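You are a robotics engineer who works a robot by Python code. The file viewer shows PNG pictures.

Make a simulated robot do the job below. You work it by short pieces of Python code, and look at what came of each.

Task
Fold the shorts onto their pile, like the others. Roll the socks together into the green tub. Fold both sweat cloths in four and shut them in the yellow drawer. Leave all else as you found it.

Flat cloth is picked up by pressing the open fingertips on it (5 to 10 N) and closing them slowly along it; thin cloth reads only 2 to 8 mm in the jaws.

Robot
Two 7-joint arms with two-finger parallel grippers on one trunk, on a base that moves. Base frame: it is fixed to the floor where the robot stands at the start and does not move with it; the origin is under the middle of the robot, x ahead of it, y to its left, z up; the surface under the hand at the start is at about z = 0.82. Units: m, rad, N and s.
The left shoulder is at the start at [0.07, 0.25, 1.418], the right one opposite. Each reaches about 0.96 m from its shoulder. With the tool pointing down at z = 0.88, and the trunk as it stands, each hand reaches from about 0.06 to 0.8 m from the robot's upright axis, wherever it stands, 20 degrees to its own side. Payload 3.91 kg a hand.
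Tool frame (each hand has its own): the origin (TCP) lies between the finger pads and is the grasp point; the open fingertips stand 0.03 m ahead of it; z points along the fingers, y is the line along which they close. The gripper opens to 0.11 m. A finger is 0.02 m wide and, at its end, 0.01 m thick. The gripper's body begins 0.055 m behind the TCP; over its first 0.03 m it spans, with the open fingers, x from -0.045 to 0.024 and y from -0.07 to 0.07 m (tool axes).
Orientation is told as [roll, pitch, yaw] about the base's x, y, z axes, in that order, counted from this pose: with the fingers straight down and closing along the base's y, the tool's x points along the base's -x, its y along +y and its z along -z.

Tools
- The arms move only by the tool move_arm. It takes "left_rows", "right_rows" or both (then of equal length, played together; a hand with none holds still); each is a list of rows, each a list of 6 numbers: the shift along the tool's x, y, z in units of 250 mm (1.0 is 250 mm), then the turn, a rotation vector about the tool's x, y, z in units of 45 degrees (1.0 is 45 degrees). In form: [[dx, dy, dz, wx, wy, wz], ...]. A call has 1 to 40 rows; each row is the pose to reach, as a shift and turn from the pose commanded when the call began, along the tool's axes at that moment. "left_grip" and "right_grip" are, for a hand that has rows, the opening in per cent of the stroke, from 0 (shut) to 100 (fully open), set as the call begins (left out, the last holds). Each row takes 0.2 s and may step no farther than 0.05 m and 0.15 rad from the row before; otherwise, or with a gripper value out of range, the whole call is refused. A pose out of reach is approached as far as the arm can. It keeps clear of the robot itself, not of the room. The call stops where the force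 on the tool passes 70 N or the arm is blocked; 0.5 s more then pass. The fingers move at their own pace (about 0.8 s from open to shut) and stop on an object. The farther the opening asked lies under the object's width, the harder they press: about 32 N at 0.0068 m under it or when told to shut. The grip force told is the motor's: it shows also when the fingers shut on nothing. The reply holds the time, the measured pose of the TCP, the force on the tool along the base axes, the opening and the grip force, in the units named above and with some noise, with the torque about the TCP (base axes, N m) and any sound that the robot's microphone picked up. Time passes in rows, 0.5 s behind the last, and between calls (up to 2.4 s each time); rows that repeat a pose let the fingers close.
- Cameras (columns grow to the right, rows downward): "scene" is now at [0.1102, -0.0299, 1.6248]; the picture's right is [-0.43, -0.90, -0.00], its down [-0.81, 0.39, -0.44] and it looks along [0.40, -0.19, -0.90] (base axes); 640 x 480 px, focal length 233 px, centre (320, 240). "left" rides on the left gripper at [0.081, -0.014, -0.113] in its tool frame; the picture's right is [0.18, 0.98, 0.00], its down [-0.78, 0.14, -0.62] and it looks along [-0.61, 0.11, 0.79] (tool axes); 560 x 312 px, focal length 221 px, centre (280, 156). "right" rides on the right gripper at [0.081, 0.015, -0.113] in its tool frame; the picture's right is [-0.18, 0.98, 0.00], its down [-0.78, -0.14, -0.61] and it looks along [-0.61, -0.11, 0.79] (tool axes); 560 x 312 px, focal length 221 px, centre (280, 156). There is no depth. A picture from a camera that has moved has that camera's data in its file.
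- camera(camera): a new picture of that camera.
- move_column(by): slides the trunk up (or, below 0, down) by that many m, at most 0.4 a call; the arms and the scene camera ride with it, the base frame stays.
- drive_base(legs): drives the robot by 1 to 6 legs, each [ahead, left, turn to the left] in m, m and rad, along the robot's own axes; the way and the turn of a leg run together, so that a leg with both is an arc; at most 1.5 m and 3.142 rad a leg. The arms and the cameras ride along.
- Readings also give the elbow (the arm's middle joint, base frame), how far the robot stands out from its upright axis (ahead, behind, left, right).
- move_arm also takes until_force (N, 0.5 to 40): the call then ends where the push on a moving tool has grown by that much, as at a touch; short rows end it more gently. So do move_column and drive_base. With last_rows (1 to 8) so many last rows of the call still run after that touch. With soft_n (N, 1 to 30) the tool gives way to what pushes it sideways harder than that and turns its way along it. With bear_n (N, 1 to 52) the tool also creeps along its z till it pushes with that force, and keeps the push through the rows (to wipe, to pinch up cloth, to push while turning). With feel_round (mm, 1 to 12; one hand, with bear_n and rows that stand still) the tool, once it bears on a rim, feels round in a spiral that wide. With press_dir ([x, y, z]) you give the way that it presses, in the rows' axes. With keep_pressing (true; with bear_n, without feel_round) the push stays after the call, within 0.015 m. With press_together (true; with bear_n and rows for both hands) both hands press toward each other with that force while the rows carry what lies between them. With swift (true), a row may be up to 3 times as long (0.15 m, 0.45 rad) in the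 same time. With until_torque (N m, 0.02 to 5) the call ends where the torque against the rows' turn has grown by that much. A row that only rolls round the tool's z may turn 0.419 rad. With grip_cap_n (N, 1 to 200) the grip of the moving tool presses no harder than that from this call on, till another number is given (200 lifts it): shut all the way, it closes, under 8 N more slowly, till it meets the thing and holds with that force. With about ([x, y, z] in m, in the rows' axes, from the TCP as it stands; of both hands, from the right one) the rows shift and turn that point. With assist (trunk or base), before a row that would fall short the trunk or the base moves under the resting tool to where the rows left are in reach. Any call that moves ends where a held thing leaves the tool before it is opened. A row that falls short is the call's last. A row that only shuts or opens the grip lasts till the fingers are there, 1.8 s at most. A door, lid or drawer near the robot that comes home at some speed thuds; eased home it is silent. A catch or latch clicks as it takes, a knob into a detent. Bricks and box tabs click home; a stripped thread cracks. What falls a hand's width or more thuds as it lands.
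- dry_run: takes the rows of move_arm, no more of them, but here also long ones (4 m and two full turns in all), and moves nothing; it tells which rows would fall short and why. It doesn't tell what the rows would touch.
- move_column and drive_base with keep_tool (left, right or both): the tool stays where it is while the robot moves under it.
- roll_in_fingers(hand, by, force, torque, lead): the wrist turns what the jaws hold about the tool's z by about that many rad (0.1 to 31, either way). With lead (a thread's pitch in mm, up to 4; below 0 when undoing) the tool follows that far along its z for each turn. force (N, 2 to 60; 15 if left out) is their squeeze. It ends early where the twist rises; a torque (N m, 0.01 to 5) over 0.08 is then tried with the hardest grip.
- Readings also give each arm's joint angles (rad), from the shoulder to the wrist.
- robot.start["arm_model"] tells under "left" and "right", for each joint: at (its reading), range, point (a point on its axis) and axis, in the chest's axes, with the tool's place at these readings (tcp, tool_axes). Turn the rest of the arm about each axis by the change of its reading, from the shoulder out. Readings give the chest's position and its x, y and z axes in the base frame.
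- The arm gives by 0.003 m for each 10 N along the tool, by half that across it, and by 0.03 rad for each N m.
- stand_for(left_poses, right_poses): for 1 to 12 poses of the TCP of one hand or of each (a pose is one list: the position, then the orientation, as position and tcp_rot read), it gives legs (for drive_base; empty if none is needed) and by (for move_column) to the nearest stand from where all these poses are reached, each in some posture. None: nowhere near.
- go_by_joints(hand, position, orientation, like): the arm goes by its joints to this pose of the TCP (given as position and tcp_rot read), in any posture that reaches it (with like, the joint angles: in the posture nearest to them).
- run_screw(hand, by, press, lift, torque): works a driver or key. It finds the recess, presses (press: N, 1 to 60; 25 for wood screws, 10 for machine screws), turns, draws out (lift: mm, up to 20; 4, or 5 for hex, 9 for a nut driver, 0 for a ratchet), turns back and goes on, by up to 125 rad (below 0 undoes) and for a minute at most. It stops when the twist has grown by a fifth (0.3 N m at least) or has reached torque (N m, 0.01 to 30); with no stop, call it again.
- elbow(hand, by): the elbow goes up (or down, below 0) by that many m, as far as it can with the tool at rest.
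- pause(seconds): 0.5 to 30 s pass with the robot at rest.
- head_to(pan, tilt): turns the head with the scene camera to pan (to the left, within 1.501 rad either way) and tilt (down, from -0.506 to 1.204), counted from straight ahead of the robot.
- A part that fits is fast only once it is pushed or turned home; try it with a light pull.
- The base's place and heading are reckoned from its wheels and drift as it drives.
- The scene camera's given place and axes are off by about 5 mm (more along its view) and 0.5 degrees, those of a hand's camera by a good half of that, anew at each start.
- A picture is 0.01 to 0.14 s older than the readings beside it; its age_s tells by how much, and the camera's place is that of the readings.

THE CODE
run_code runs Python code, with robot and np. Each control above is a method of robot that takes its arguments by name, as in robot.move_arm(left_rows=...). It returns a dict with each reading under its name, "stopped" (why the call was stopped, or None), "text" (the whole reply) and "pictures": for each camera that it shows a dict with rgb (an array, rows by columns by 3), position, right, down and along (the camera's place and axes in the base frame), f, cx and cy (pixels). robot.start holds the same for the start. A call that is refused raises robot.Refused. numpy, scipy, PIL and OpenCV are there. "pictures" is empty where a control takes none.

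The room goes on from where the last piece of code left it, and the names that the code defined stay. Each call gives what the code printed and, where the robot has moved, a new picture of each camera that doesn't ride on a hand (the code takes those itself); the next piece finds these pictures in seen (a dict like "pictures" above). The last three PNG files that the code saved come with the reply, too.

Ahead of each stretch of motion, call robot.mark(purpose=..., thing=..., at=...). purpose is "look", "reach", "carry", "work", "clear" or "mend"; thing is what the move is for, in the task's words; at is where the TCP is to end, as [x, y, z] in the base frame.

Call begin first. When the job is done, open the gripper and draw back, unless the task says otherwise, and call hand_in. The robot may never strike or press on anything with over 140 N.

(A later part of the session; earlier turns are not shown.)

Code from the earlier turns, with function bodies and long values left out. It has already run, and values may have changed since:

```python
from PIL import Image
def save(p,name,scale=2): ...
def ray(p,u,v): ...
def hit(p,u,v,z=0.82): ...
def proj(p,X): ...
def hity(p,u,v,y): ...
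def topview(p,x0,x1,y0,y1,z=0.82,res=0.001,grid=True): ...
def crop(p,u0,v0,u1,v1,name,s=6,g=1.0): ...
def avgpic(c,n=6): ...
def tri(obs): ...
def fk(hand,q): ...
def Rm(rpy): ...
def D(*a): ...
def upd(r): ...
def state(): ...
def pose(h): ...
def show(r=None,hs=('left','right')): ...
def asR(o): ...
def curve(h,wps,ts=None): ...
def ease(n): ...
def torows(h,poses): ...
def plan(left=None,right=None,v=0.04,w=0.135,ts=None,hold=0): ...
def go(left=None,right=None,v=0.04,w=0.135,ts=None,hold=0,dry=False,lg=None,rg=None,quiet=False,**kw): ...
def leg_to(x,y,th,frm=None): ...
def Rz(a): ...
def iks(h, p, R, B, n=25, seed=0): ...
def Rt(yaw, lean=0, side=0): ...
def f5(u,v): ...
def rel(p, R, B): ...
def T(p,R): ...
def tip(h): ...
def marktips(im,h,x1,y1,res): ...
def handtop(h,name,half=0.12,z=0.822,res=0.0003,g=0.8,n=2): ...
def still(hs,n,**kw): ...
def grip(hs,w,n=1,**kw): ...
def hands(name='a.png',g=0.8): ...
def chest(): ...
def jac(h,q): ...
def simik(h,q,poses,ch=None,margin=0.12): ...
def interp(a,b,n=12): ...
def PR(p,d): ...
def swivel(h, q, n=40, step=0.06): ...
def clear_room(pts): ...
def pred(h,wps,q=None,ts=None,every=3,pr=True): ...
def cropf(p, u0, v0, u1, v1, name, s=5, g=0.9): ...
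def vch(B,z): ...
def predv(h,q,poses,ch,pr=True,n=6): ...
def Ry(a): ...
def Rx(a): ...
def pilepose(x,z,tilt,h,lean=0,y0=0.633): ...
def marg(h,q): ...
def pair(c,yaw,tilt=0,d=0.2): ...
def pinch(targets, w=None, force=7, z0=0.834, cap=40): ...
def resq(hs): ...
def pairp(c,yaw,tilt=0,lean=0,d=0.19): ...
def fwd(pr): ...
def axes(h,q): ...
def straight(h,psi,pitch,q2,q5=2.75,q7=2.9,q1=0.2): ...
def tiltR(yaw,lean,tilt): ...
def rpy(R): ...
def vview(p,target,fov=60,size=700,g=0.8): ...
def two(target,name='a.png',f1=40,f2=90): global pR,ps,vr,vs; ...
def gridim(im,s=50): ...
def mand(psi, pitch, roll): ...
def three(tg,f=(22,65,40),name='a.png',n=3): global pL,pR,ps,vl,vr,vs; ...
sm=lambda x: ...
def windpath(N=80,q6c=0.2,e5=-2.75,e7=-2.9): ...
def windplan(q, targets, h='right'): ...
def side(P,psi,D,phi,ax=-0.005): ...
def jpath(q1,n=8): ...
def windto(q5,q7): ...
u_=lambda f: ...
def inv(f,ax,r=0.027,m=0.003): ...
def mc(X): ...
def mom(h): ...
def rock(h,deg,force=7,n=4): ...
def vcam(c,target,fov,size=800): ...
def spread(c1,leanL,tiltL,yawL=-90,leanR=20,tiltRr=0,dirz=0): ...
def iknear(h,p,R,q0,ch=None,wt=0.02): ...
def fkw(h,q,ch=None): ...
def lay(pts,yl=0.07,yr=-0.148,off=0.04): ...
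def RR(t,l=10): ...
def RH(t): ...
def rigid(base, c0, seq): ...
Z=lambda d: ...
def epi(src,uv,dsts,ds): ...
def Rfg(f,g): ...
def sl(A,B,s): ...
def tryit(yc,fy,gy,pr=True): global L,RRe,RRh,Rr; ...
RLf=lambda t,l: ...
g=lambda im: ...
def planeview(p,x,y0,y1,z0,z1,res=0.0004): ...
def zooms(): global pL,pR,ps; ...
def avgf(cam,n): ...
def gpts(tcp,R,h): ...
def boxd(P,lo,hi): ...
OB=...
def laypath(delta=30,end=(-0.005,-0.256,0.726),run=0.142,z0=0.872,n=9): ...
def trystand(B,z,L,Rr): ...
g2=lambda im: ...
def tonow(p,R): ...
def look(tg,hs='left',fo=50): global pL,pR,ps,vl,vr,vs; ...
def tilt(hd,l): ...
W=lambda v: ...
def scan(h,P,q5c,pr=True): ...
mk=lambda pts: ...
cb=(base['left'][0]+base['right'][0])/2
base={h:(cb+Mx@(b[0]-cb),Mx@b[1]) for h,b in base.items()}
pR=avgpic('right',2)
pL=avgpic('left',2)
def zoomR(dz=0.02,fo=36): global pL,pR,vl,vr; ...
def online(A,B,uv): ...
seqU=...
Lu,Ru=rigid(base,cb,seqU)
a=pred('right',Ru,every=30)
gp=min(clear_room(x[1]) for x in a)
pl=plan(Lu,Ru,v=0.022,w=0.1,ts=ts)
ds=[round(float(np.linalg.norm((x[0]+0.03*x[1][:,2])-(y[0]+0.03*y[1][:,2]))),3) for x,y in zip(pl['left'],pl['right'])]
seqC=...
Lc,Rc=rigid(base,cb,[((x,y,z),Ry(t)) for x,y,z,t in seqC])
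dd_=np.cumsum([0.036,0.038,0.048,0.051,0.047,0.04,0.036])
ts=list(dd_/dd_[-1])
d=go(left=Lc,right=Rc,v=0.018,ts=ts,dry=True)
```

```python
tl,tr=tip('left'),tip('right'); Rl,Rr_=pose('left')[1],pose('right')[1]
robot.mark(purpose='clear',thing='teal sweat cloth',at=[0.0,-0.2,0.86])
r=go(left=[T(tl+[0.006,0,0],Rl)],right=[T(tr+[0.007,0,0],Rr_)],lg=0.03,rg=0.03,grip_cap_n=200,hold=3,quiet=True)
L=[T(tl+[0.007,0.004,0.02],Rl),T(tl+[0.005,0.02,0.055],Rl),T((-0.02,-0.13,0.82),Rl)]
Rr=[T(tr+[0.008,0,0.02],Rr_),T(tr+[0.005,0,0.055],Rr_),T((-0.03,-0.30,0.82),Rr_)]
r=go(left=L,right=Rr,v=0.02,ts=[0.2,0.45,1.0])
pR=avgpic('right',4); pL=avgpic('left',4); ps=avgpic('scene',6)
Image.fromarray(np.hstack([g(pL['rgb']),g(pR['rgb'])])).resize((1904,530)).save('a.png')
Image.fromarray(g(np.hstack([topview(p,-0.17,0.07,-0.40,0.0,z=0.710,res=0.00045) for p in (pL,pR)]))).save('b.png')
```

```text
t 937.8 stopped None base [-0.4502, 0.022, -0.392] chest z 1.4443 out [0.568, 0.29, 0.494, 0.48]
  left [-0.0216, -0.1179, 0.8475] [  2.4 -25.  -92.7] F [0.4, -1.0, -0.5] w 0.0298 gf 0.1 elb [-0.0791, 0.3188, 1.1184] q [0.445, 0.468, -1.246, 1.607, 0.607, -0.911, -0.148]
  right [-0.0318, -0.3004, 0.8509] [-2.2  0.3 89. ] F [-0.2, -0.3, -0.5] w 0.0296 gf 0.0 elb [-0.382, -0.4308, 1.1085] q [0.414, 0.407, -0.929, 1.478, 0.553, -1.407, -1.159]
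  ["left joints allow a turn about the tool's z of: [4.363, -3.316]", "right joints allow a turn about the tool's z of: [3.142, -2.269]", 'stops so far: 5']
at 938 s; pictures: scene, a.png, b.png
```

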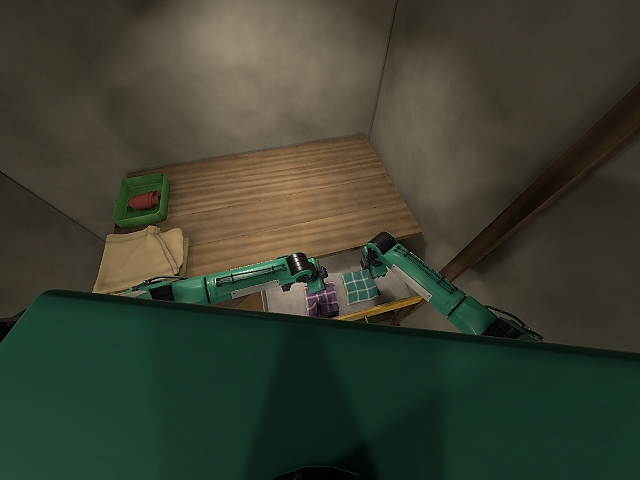

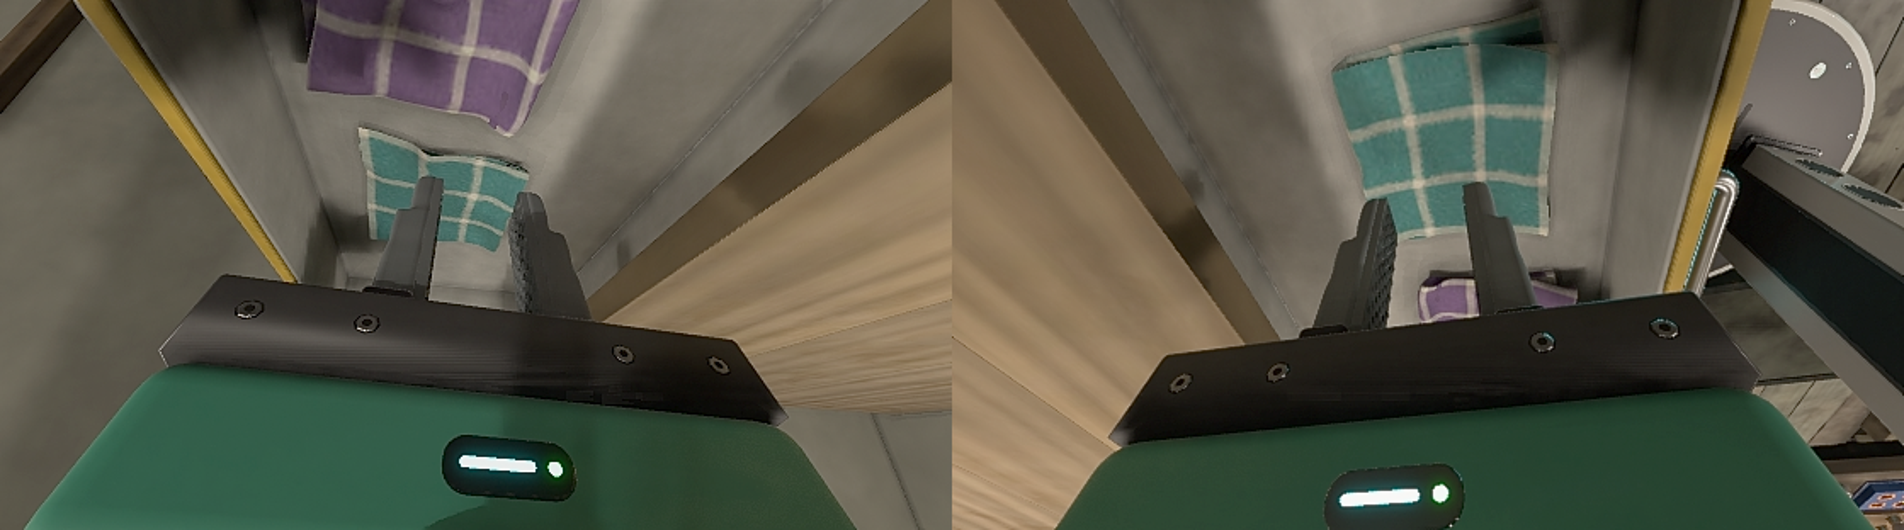

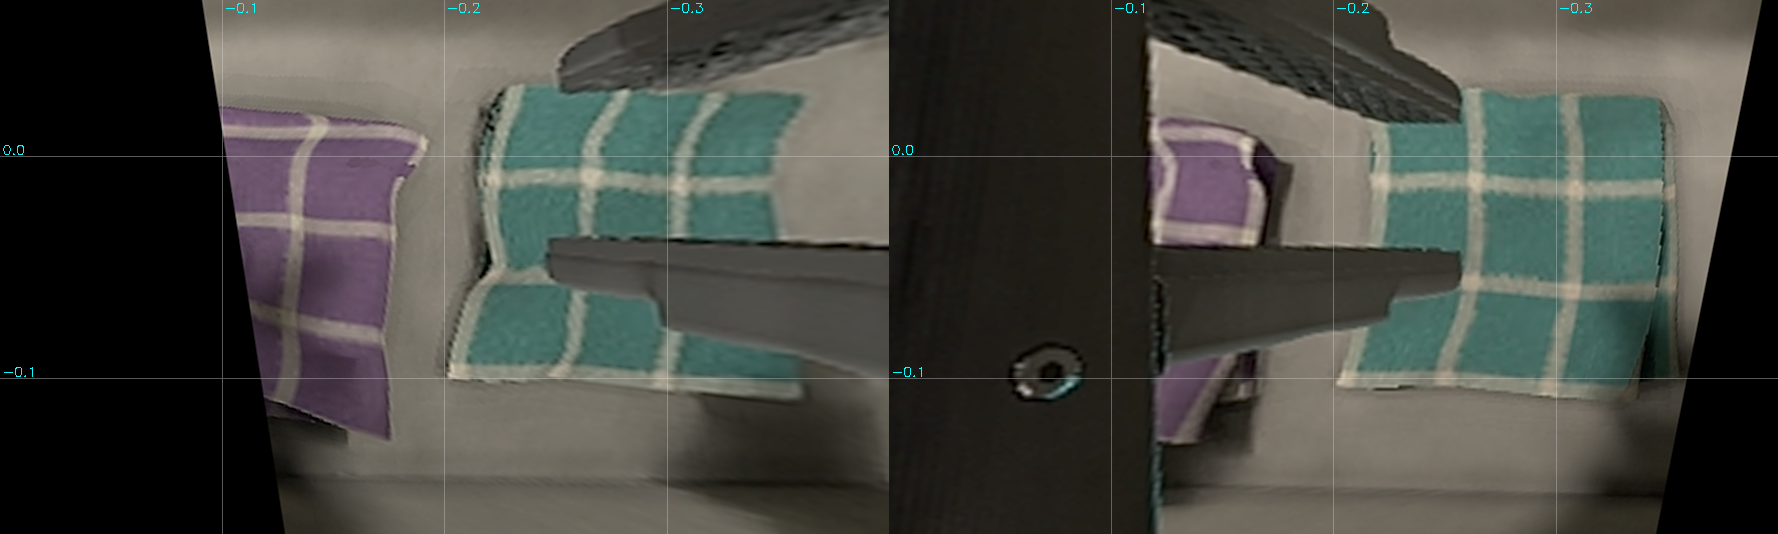

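```python
import linecache, inspect
three(np.array([-0.04,-0.15,0.71]),(40,70,70))
```

```text
at 938 s; pictures: a.png
```

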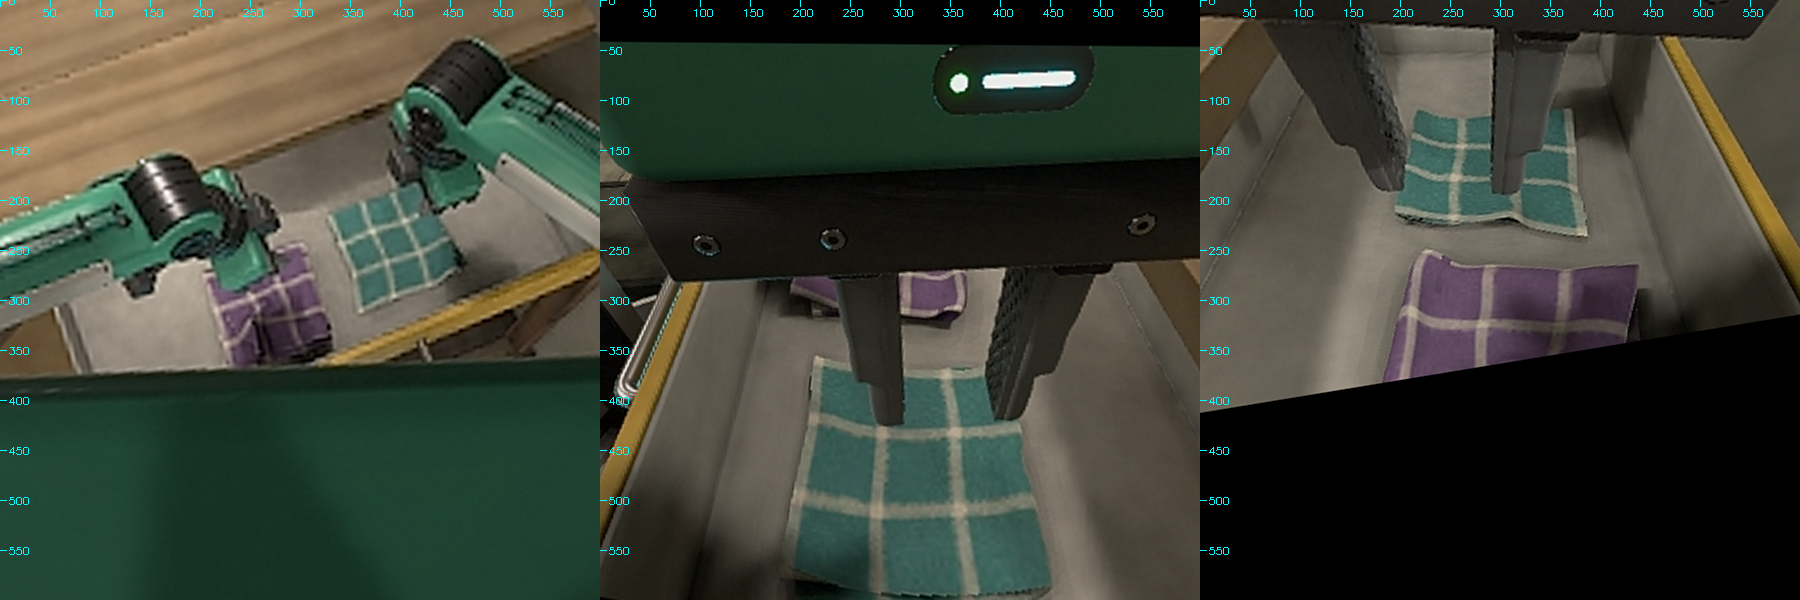

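```python
p,R=pose('left'); print(p,tip('left'))
wl=[T((-0.035,0.015,0.83),Rt(-92,25))]
print(pred('left',wl,every=2))
for k in OB: print(k, boxd(gpts(wl[0][0],wl[0][1],'left'),*OB[k]).min())
```

```text
[-0.0216 -0.1179  0.8475] [-0.0209 -0.1306  0.8203]
   left [-0.023 -0.098  0.849] q [ 0.43  0.51 -1.24  1.64  0.62 -0.9  -0.16] elb [-0.07  0.34  1.12] gap 0.562 err 0.000 0.000
   left [-0.03  -0.02   0.854] q [ 0.38  0.69 -1.24  1.77  0.67 -0.84 -0.18] elb [-0.08  0.41  1.15] gap 0.641 err 0.000 0.000
   left [-0.035  0.028  0.857] q [ 0.35  0.81 -1.24  1.83  0.71 -0.79 -0.21] elb [-0.09  0.45  1.17] gap 0.688 err 0.000 0.000
[(array([ 0.4346,  0.509 , -1.2449,  1.6401,  0.6206, -0.9038, -0.1555]), array([[-0.3147,  0.16  ,  1.4443],
       [-0.2863,  0.23  ,  1.4442],
       [-0.2234,  0.2674,  1.3491],
       [-0.0743,  0.3359,  1.1213],
       [-0.0519,  0.2261,  1.0781],
       [-0.0267, -0.0176,  1.0208],
       [-0.0257, -0.041 ,  0.971 ]]), np.float64(5.721958498152797e-17), 3.600952090215574e-16), (array([ 0.4059,  0.6016, -1.2407,  1.7109,  0.6429, -0.8788, -0.1672]), array([[-0.3147,  0.16  ,  1.4443],
       [-0.2863,  0.23  ,  1.4442],
       [-0.2246,  0.2781,  1.3532],
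       [-0.0772,  0.3721,  1.1335],
       [-0.0543,  0.2636,  1.0874],
       [-0.0283,  0.0217,  1.0235],
       [-0.0278, -0.0017,  0.9737]]), np.float64(6.938893903907228e-17), 1.0115797623803808e-16), (array([ 0.3777,  0.6943, -1.2377,  1.7713,  0.6698, -0.844 , -0.1842]), array([[-0.3147,  0.16  ,  1.4443],
       [-0.2863,  0.23  ,  1.4442],
       [-0.2259,  0.2882,  1.3584],
       [-0.0809,  0.4067,  1.1491],
       [-0.0574,  0.3001,  1.099 ],
       [-0.0299,  0.0609,  1.0262],
       [-0.03  ,  0.0376,  0.9764]]), np.float64(2.0014830212433605e-16), 2.948384443055979e-16), (array([ 0.3557,  0.7685, -1.2369,  1.8122,  0.6949, -0.8092, -0.2023]), array([[-0.3147,  0.16  ,  1.4443],
       [-0.2863,  0.23  ,  1.4442],
       [-0.227 ,  0.2958,  1.3632],
       [-0.0843,  0.4329,  1.1641],
       [-0.06  ,  0.3284,  1.1101],
       [-0.0312,  0.0923,  1.0283],
       [-0.0317,  0.069 ,  0.9785]]), np.float64(2.3055512673781017e-16), 4.510770593297025e-16), (array([ 0.3451,  0.8055, -1.2373,  1.8302,  0.7089, -0.7895, -0.2129]), array([[-0.3147,  0.16  ,  1.4443],
       [-0.2863,  0.23  ,  1.4442],
       [-0.2276,  0.2995,  1.3658],
       [-0.086 ,  0.4455,  1.1723],
       [-0.0614,  0.3422,  1.1161],
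       [-0.0318,  0.108 ,  1.0294],
       [-0.0326,  0.0847,  0.9795]]), np.float64(1.2719202621569003e-16), 1.617892353603336e-16)]
table 0.09755083898676264
front 0.1215989750708989
rwall 0.5071351208801732
lwall 0.11389312109089236
at 938 s; pictures: none, as the robot has not moved
```

```python
robot.mark(purpose='clear',thing='sweat cloths',at=[-0.035,0.028,0.857])
r=go(left=wl,v=0.04)
tg=np.array([-0.045,-0.10,0.712])
look(tg,'left',62)
Image.fromarray(np.hstack([g(topview(pL,-0.16,0.08,-0.22,0.02,z=0.712,res=0.0003)),g(topview(ps,-0.16,0.08,-0.22,0.02,z=0.712,res=0.0003))])).save('c.png')
```

```text
t 939.3 stopped None base [-0.4502, 0.022, -0.392] chest z 1.4445 out [0.568, 0.29, 0.607, 0.479]
  left [-0.0368, 0.0264, 0.8563] [ -0.1 -24.8 -91.8] F [0.2, -1.1, 0.8] w 0.0298 gf 0.1 elb [-0.0901, 0.4472, 1.1712] q [0.335, 0.806, -1.229, 1.84, 0.698, -0.794, -0.206]
  ["left joints allow a turn about the tool's z of: [4.189, -4.363]", 'stops so far: 5']
at 939 s; pictures: scene, a.png, b.png, c.png
```

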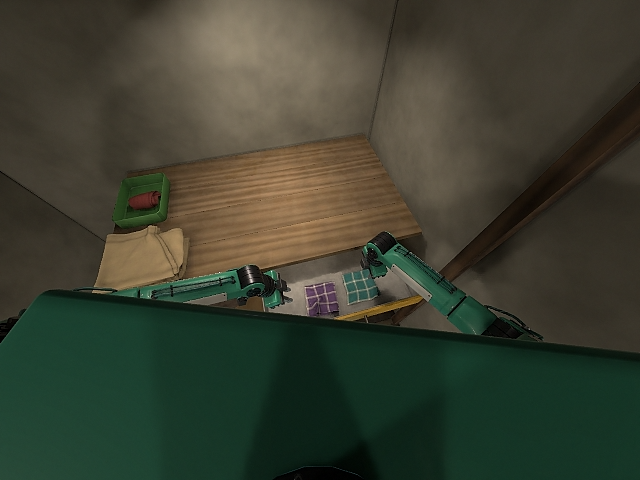

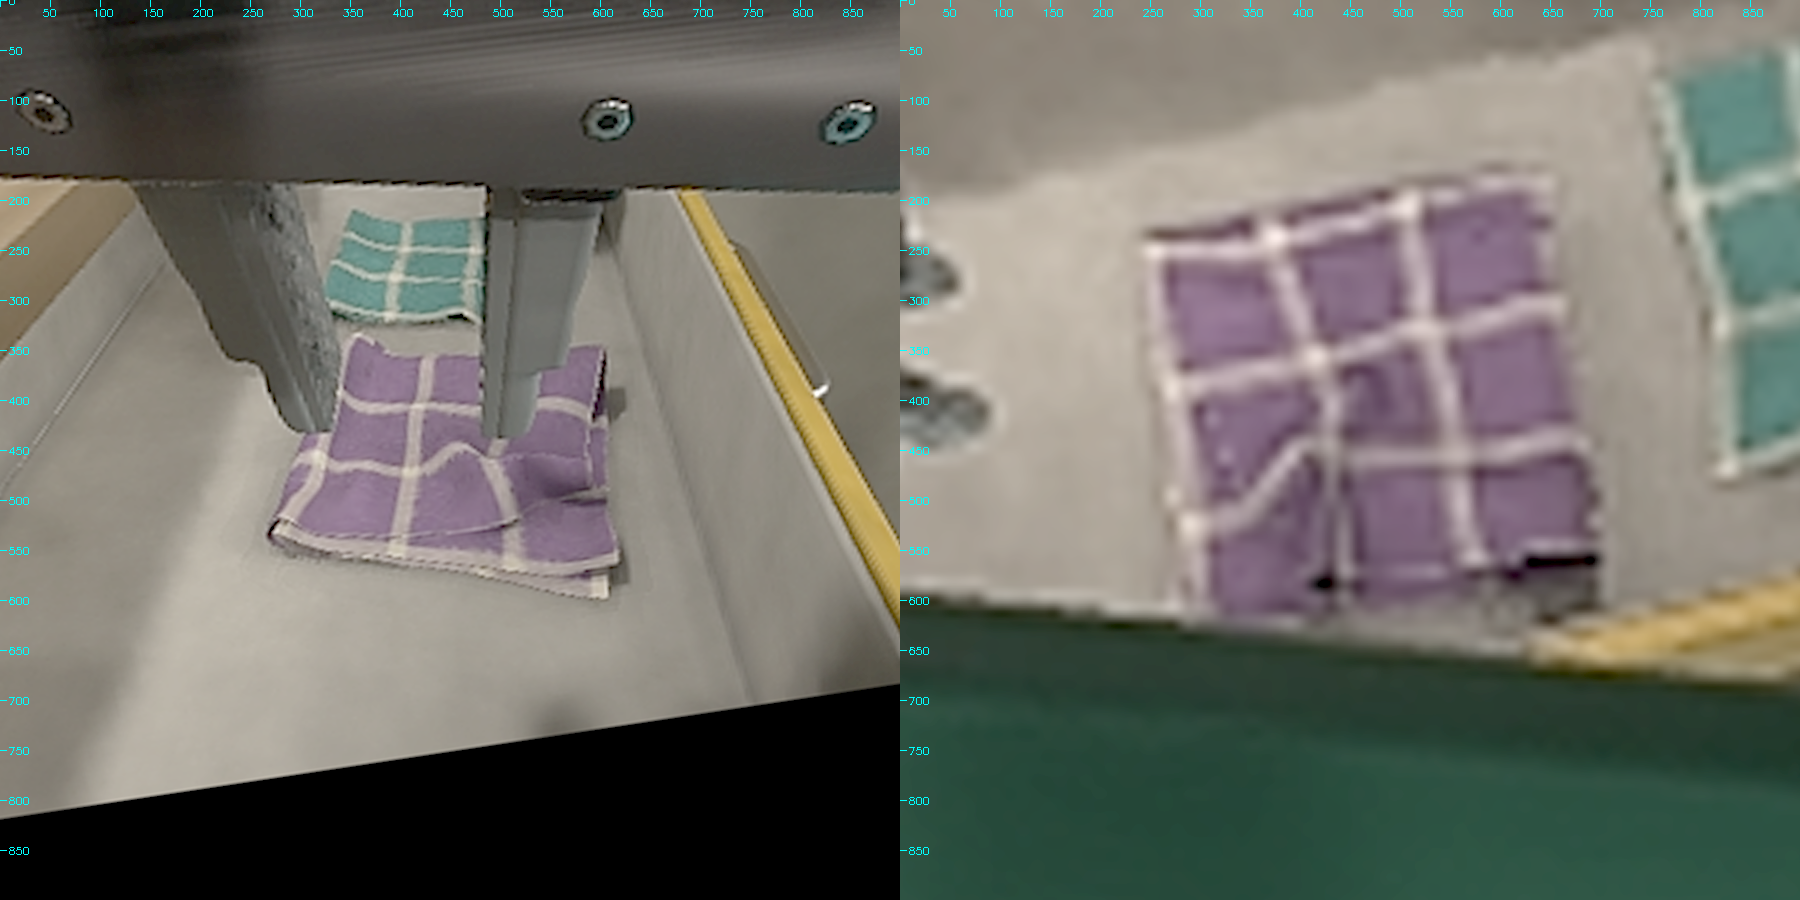

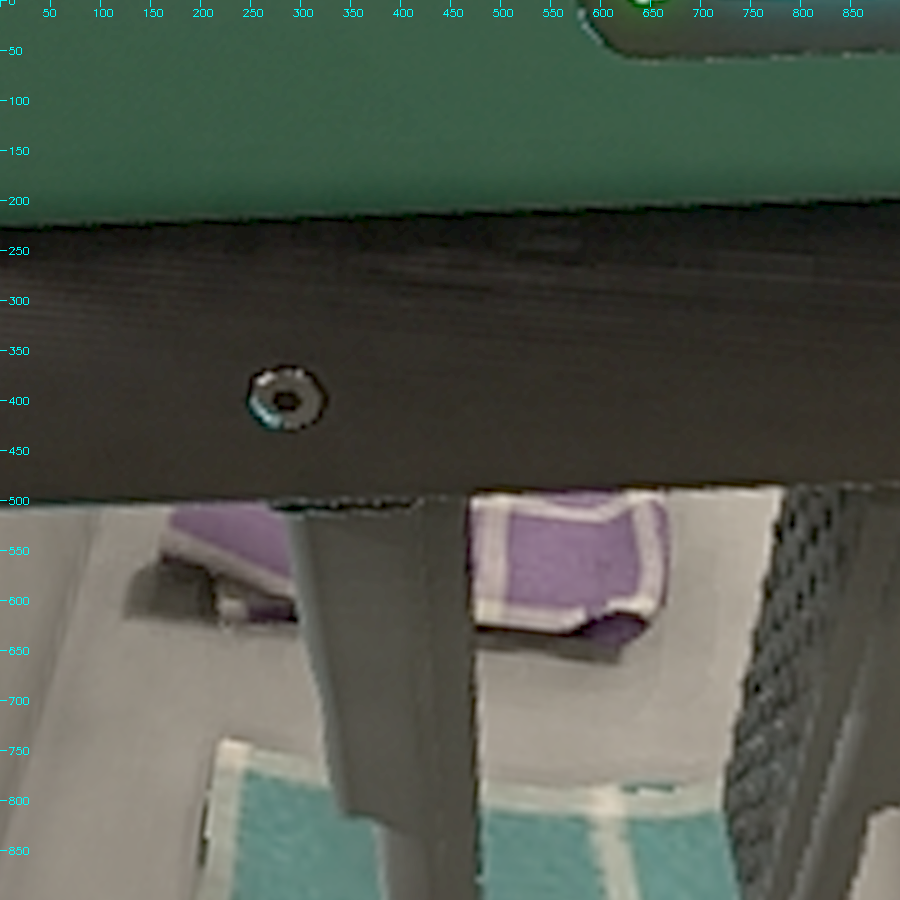

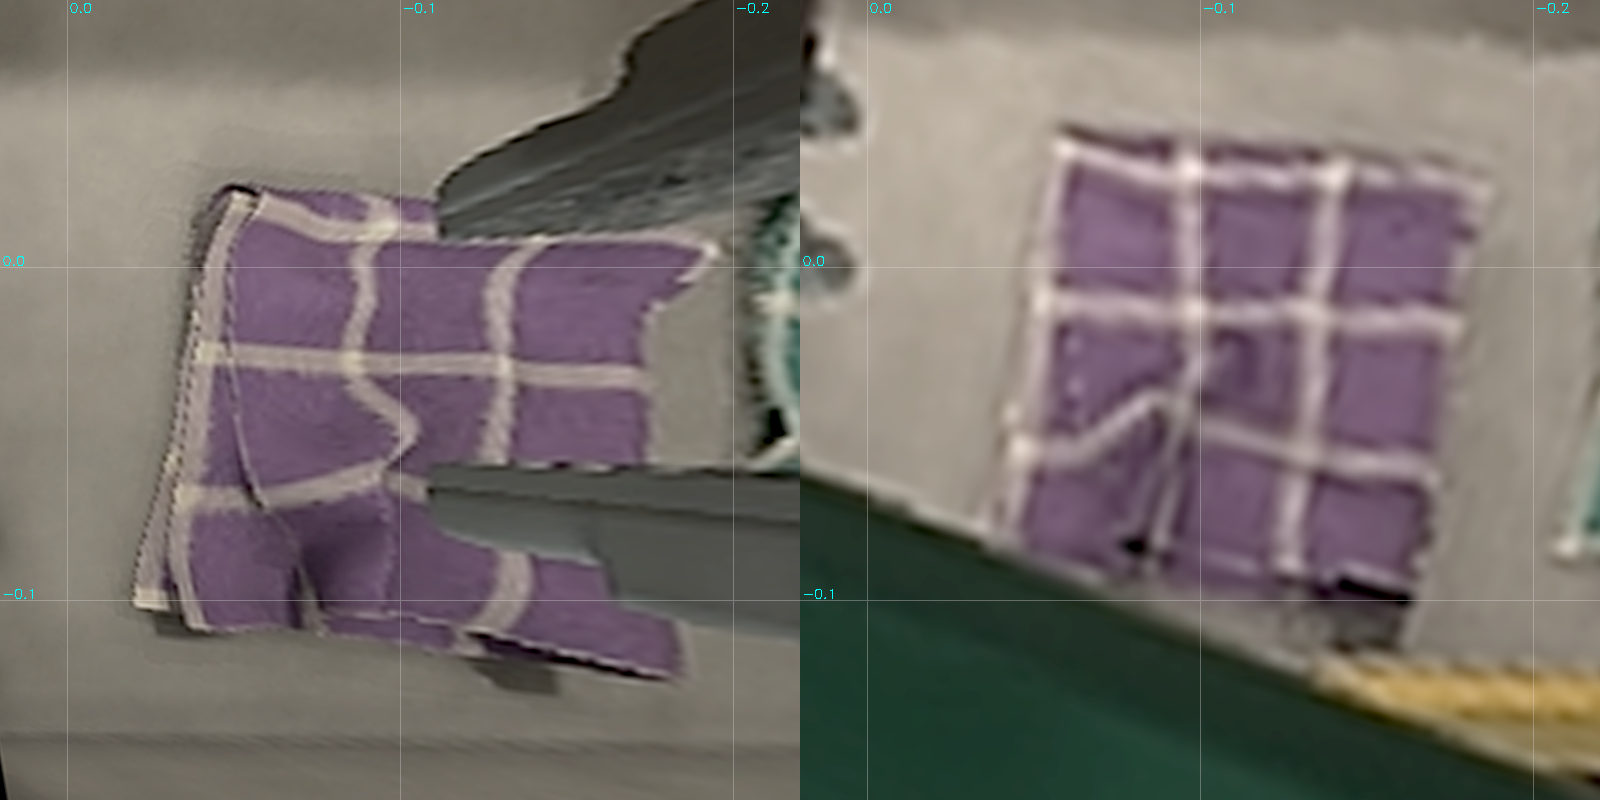

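```python
pL=avgpic('left',12); ps=avgpic('scene',12)
t2=np.array([-0.075,-0.075,0.712])
v1=vview(pL,t2,26,size=900,g=0.5); v2=vview(ps,t2,9,size=900,g=0.6)
Image.fromarray(np.hstack([gridim(v1['rgb']),gridim(v2['rgb'])])).save('a.png')
print(pL['position'],ps['position'])
```

```text
[-0.0479  0.1475  0.9239] [-0.3284 -0.0165  1.6583]
at 939 s; pictures: a.png
```

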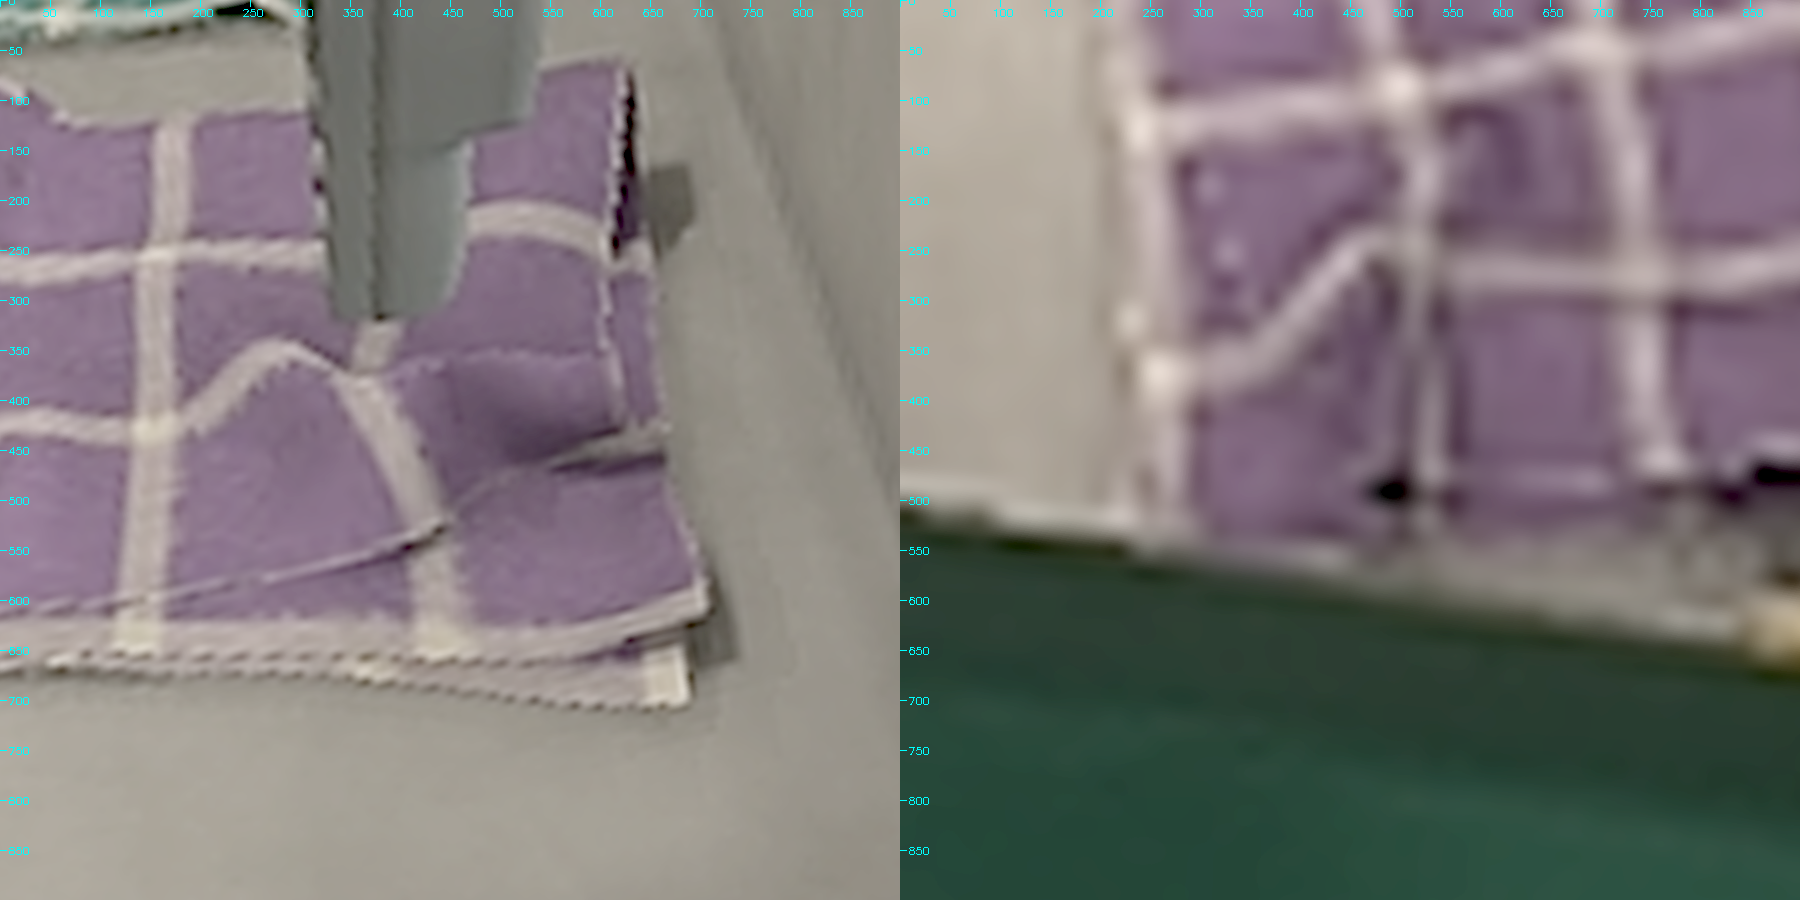

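```python
pairs={'x1y1':((150,432),(500,88)),'x1y2':((152,255),(695,45)),'x2y1':((355,378),(510,250)),'x2edge':((430,528),(335,365)),'x2L2':((440,645),(255,378)),'crest':((605,352),(505,470)),'corner':((622,428),(455,490)),'y2edge':((605,238),(765,462))}
for k,(a,b) in pairs.items():
    print(k, hit(v1,*a,0.712).round(4), hit(v2,*b,0.712).round(4))
```

```text
x1y1 [-0.0279 -0.085   0.712 ] [-0.0131 -0.0983  0.712 ]
x1y2 [-0.0287 -0.1312  0.712 ] [-0.013  -0.1333  0.712 ]
x2y1 [-0.0616 -0.094   0.712 ] [-0.0423 -0.0932  0.712 ]
x2edge [-0.0699 -0.0583  0.712 ] [-0.0557 -0.0591  0.712 ]
x2L2 [-0.0687 -0.0349  0.712 ] [-0.0549 -0.0452  0.712 ]
crest [-0.1036 -0.0955  0.712 ] [-0.0806 -0.0834  0.712 ]
corner [-0.103  -0.0768  0.712 ] [-0.0821 -0.0742  0.712 ]
y2edge [-0.1092 -0.1264  0.712 ] [-0.0892 -0.1272  0.712 ]
at 939 s; pictures: none, as the robot has not moved
```

```python
v2c=dict(v2); v2c['position']=np.array(v2['position'])+np.array([-0.0155,0.008,0])
for k,(a,b) in pairs.items():
    X,e=tri([(v1,*a),(v2c,*b)]); print(k,X.round(4),e)
# candidate poses
RLs=Rt(-90,20); RRs=Rt(90,22)
for nm,h,tp,R in (('L','left',(-0.075,-0.066,0.712),RLs),('L2','left',(-0.078,-0.04,0.712),RLs),('R','right',(-0.065,-0.15,0.712),RRs)):
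    t=T(tp,R); P=gpts(t[0],t[1],h)
    print(nm,{k:round(float(boxd(P,*OB[k]).min()),3) for k in OB}, 'y range',P[:,1].min().round(3),P[:,1].max().round(3),'x',P[:,0].min().round(3),P[:,0].max().round(3),'z',P[:,2].min().round(3))
print(OB)
o=pred('right',[T((-0.06,-0.17,0.79),RRs),T((-0.065,-0.15,0.712),RRs)],every=2)
o=pred('left',[T((-0.07,-0.05,0.78),RLs),T((-0.075,-0.066,0.712),RLs)],every=2)
```

```text
x1y1 [-0.0272 -0.0906  0.707 ] [array([-1.6, -0.5]), array([-0. ,  1.6])]
x1y2 [-0.0296 -0.1249  0.7166] [array([2.6, 0.8]), array([-0.1, -2.6])]
x2y1 [-0.0607 -0.0844  0.7206] [array([-1.8, -0.7]), array([-0.2,  1.8])]
x2edge [-0.071  -0.0516  0.7176] [array([12.1,  5. ]), array([  1.9, -11.1])]
x2L2 [-0.0692 -0.0374  0.7088] [array([1.8, 0.8]), array([ 0.3, -1.6])]
crest [-0.0998 -0.0746  0.7296] [array([6. , 2.6]), array([ 1.3, -5.8])]
corner [-0.1003 -0.0656  0.7225] [array([0.4, 0.2]), array([ 0.1, -0.3])]
y2edge [-0.1069 -0.1182  0.7187] [array([-2.6, -1.1]), array([-0.6,  2.8])]
L {'table': 0.102, 'front': 0.01, 'rwall': 0.401, 'lwall': 0.032} y range -0.079 0.087 x -0.145 -0.005 z 0.784
L2 {'table': 0.105, 'front': 0.007, 'rwall': 0.427, 'lwall': 0.011} y range -0.053 0.113 x -0.148 -0.008 z 0.784
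R {'table': 0.092, 'front': 0.02, 'rwall': 0.177, 'lwall': 0.246} y range -0.307 -0.14 x -0.135 0.005 z 0.782
{'table': ((0.097, -0.61, 0.7), (0.83, 0.69, 0.82)), 'front': ((-0.172, -0.5, 0.68), (-0.155, 0.12, 0.787)), 'rwall': ((-0.17, -0.495, 0.68), (0.1, -0.48, 0.787)), 'lwall': ((-0.17, 0.105, 0.68), (0.1, 0.122, 0.787))}
   right [-0.036 -0.28   0.85 ] q [ 0.39  0.4  -0.93  1.49  0.58 -1.4  -1.16] elb [-0.38 -0.42  1.1 ] gap 0.135 err 0.000 0.000
   right [-0.052 -0.213  0.837] q [ 0.33  0.34 -0.91  1.48  0.68 -1.34 -1.19] elb [-0.39 -0.39  1.09] gap 0.161 err 0.000 0.000
   right [-0.061 -0.177  0.812] q [ 0.3   0.3  -0.89  1.39  0.8  -1.25 -1.29] elb [-0.4  -0.37  1.08] gap 0.181 err 0.000 0.000
   right [-0.065 -0.162  0.755] q [ 0.29  0.22 -0.91  1.21  0.79 -1.12 -1.36] elb [-0.39 -0.35  1.07] gap 0.208 err 0.000 0.000
   right [-0.065 -0.161  0.74 ] q [ 0.29  0.2  -0.92  1.15  0.79 -1.09 -1.4 ] elb [-0.38 -0.34  1.07] gap 0.215 err 0.000 0.000
   left [-0.046  0.01   0.85 ] q [ 0.33  0.75 -1.23  1.81  0.65 -0.84 -0.17] elb [-0.09  0.43  1.16] gap 0.666 err 0.000 0.000
   left [-0.069 -0.038  0.811] q [ 0.32  0.57 -1.25  1.68  0.53 -0.92 -0.09] elb [-0.1   0.37  1.12] gap 0.607 err 0.000 0.000
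   left [-0.075 -0.055  0.755] q [ 0.31  0.47 -1.28  1.48  0.51 -0.81 -0.13] elb [-0.12  0.34  1.1 ] gap 0.590 err 0.000 0.000
   left [-0.075 -0.056  0.74 ] q [ 0.3   0.45 -1.28  1.43  0.52 -0.78 -0.14] elb [-0.12  0.33  1.09] gap 0.589 err 0.000 0.000
at 939 s; pictures: none, as the robot has not moved
```

```python
RLs=Rt(-90,12); RRs=Rt(90,22)
wl=[T((-0.058,-0.04,0.80),RLs),T((-0.068,-0.066,0.748),RLs)]
wr=[T((-0.052,-0.185,0.79),RRs),T((-0.06,-0.15,0.735),RRs)]
pl=plan(wl,wr,0.04,0.135,[0.55,1.0],0) if False else None
r=go(left=wl,right=wr,dry=True)
for h,w_ in (('left',wl),('right',wr)):
    pl=plan(**{h:w_})[h]
    print(h,{k:round(min(float(boxd(gpts(p_,R_,h),*OB[k]).min()) for p_,R_ in pl),3) for k in OB})
```

```text
6 rows: every row is in reach
left {'table': 0.095, 'front': 0.043, 'rwall': 0.391, 'lwall': 0.078}
right {'table': 0.085, 'front': 0.031, 'rwall': 0.173, 'lwall': 0.249}
at 939 s; pictures: scene
```

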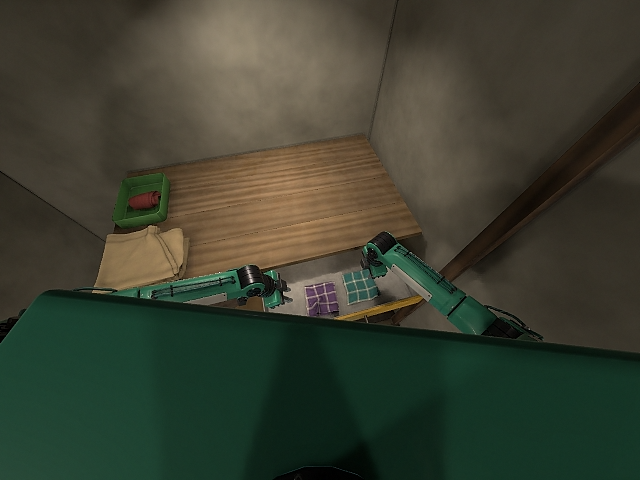

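```python
robot.mark(purpose='mend',thing='purple sweat cloth',at=[float(x) for x in wl[-1][0]])
r=go(left=wl,right=wr,v=0.032,lg=0.0)
print(tip('left'),tip('right'))
pL=avgpic('left',8); pR=avgpic('right',8)
t2=np.array([-0.068,-0.075,0.716])
v1=vview(pL,t2,44,size=900,g=0.5); v3=vview(pR,t2+[0,-0.03,0],44,size=900,g=0.5)
Image.fromarray(np.hstack([gridim(v1['rgb']),gridim(v3['rgb'])])).save('a.png')
Image.fromarray(np.hstack([g(topview(pL,-0.16,0.08,-0.22,0.02,z=0.716,res=0.0003)),g(topview(pR,-0.16,0.08,-0.22,0.02,z=0.716,res=0.0003))])).save('c.png')
```

```text
t 941.8 stopped None base [-0.4502, 0.022, -0.392] chest z 1.4443 out [0.517, 0.29, 0.491, 0.412]
  left [-0.0657, -0.0577, 0.7769] [  0.3 -12.2 -90.2] F [0.6, 0.5, -0.2] w 0.0 gf 25.2 elb [-0.1011, 0.3244, 1.1048] q [0.372, 0.461, -1.309, 1.536, 0.517, -1.016, -0.066]
  right [-0.0593, -0.1649, 0.765] [  0.1 -21.8  90. ] F [0.2, -0.4, -1.1] w 0.0296 gf 0.0 elb [-0.3904, -0.3506, 1.0736] q [0.298, 0.227, -0.918, 1.234, 0.778, -1.148, -1.339]
  ["left joints allow a turn about the tool's z of: [4.014, -3.491]", "right joints allow a turn about the tool's z of: [2.793, -1.92]", 'stops so far: 5']
[-0.0656 -0.064   0.7476] [-0.0593 -0.1538  0.7371]
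at 942 s; pictures: scene, a.png, c.png
```

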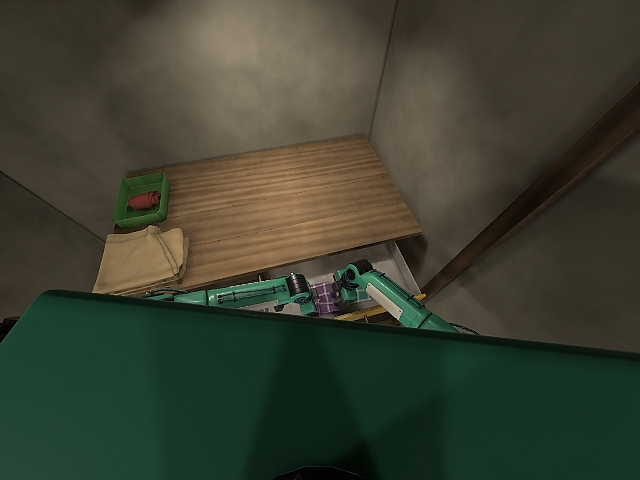

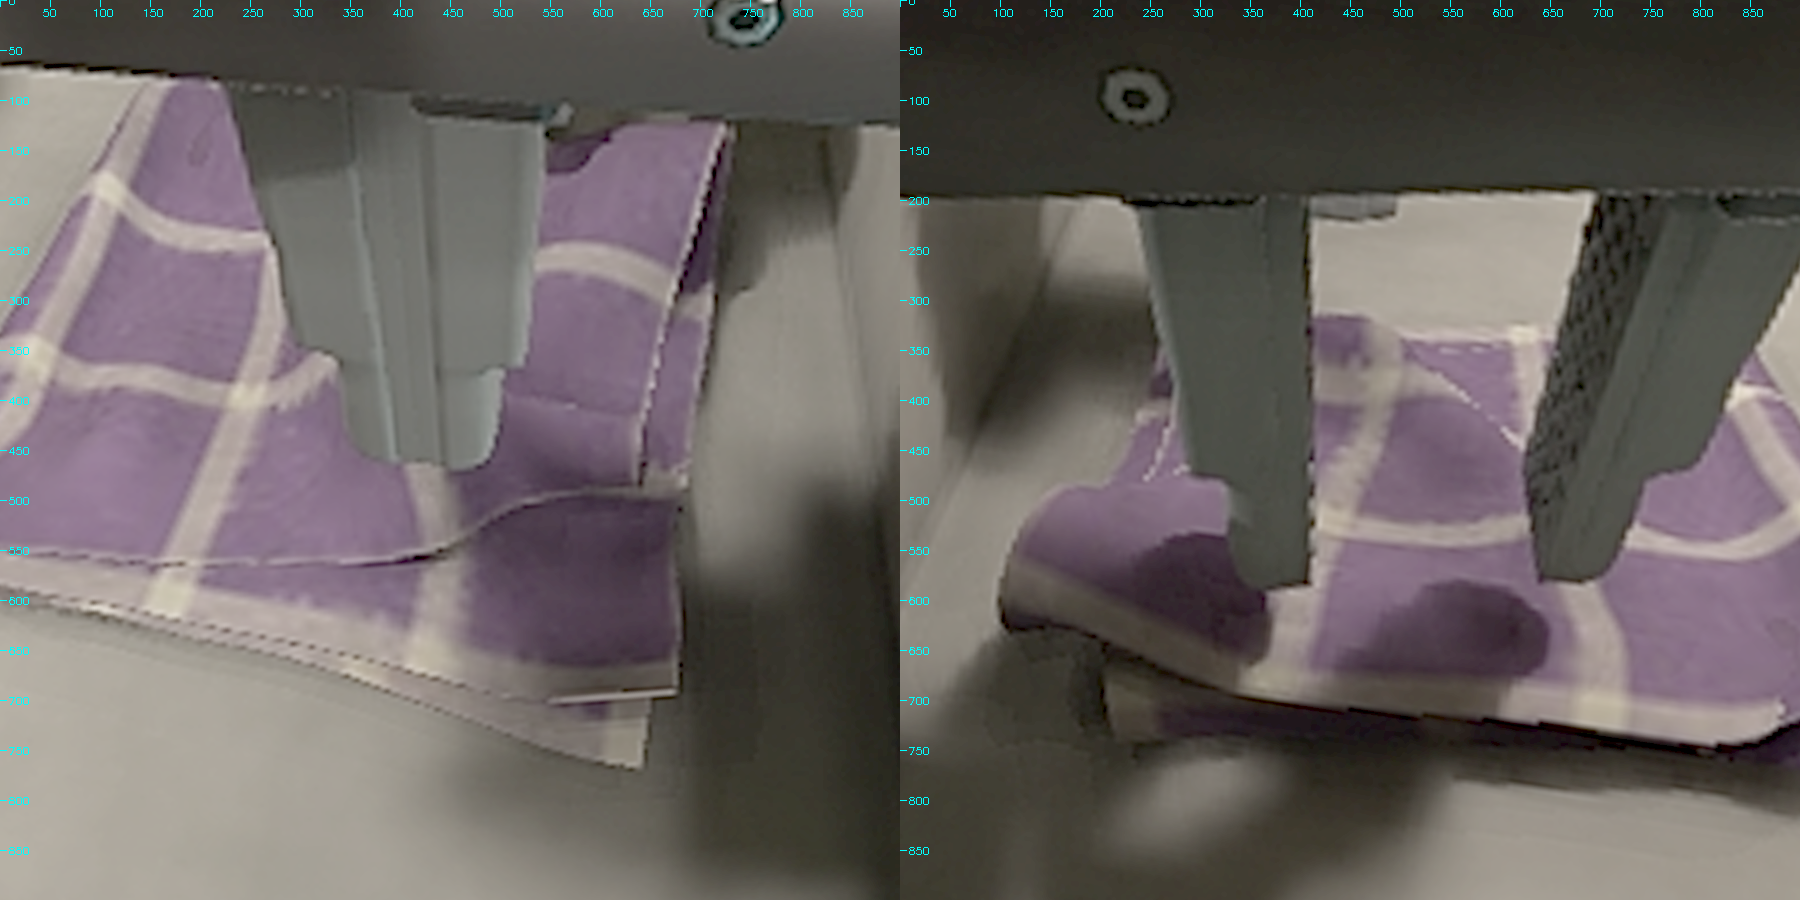

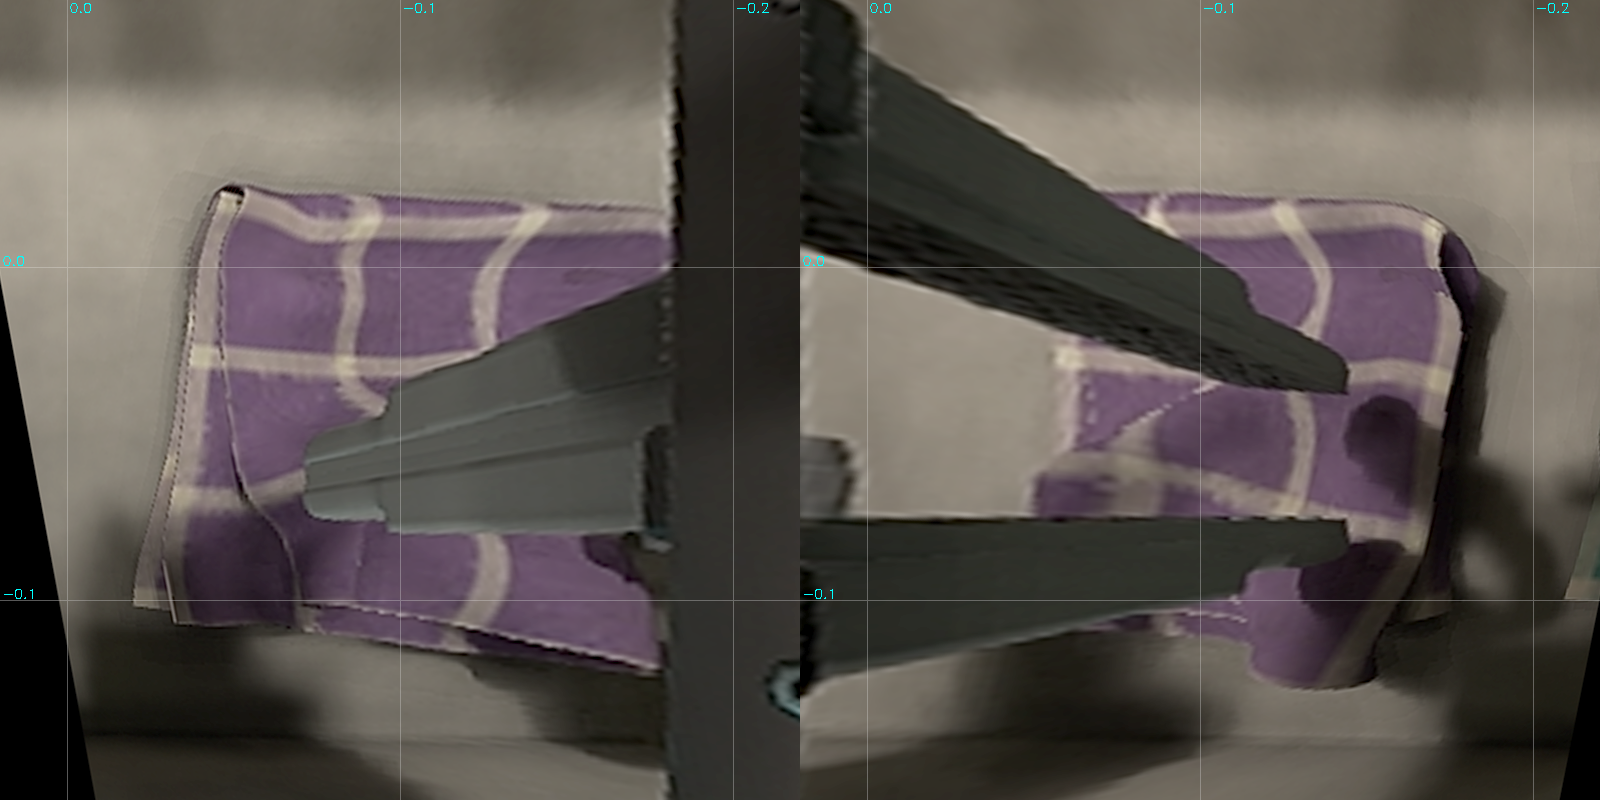

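```python
wr=[T((-0.061,-0.146,0.719),RRs)]; wl=[T((-0.068,-0.0715,0.738),RLs)]
robot.mark(purpose='mend',thing='purple sweat cloth',at=[float(x) for x in wr[-1][0]])
r=go(left=wl,right=wr,v=0.012,quiet=True)
r=still(('right',),5,bear_n=6,keep_pressing=True); show(r,('right',)); print(tip('right'))
if not r['stopped']:
    wl=[T((-0.068,-0.072,0.716),RLs)]
    robot.mark(purpose='mend',thing='purple sweat cloth',at=[float(x) for x in wl[-1][0]])
    r=go(left=wl,v=0.008); print(tip('left'),tip('right'),r['right_wrist_force'])
def lk(t2=np.array([-0.068,-0.075,0.716])):
    global pL,pR,v1,v3
    pL=avgpic('left',6); pR=avgpic('right',6)
    v1=vview(pL,t2,50,size=900,g=0.5); v3=vview(pR,t2+[0,-0.03,0],50,size=900,g=0.5)
    Image.fromarray(np.hstack([gridim(v1['rgb']),gridim(v3['rgb'])])).save('a.png')
    Image.fromarray(np.hstack([g(topview(pL,-0.16,0.08,-0.22,0.02,z=0.714,res=0.0003)),g(topview(pR,-0.16,0.08,-0.22,0.02,z=0.714,res=0.0003))])).save('c.png')
lk()
```

```text
t 944.1 stopped None base [-0.4502, 0.022, -0.392] chest z 1.4434 out [0.51, 0.29, 0.48, 0.396]
  right [-0.0608, -0.1524, 0.7403] [ -0.2 -22.3  89.9] F [0.2, -1.0, 5.0] w 0.0296 gf 0.0 elb [-0.3832, -0.3377, 1.0718] q [0.295, 0.187, -0.927, 1.141, 0.78, -1.086, -1.377]
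  ["right joints allow a turn about the tool's z of: [2.967, -1.745]", 'stops so far: 5']
[-0.0607 -0.141   0.7125]
t 945.2 stopped None base [-0.4502, 0.022, -0.392] chest z 1.4433 out [0.511, 0.29, 0.47, 0.396]
  left [-0.0671, -0.0657, 0.747] [  0.2 -11.9 -90.1] F [-0.1, -0.2, 0.1] w 0.0 gf 24.4 elb [-0.1068, 0.3031, 1.0936] q [0.367, 0.403, -1.318, 1.415, 0.513, -0.96, -0.094]
  ["left joints allow a turn about the tool's z of: [4.014, -3.316]", 'stops so far: 5']
[-0.067  -0.0719  0.7176] [-0.0605 -0.141   0.7125] [0.5, -0.7, 4.7]
at 945 s; pictures: scene, a.png, c.png
```

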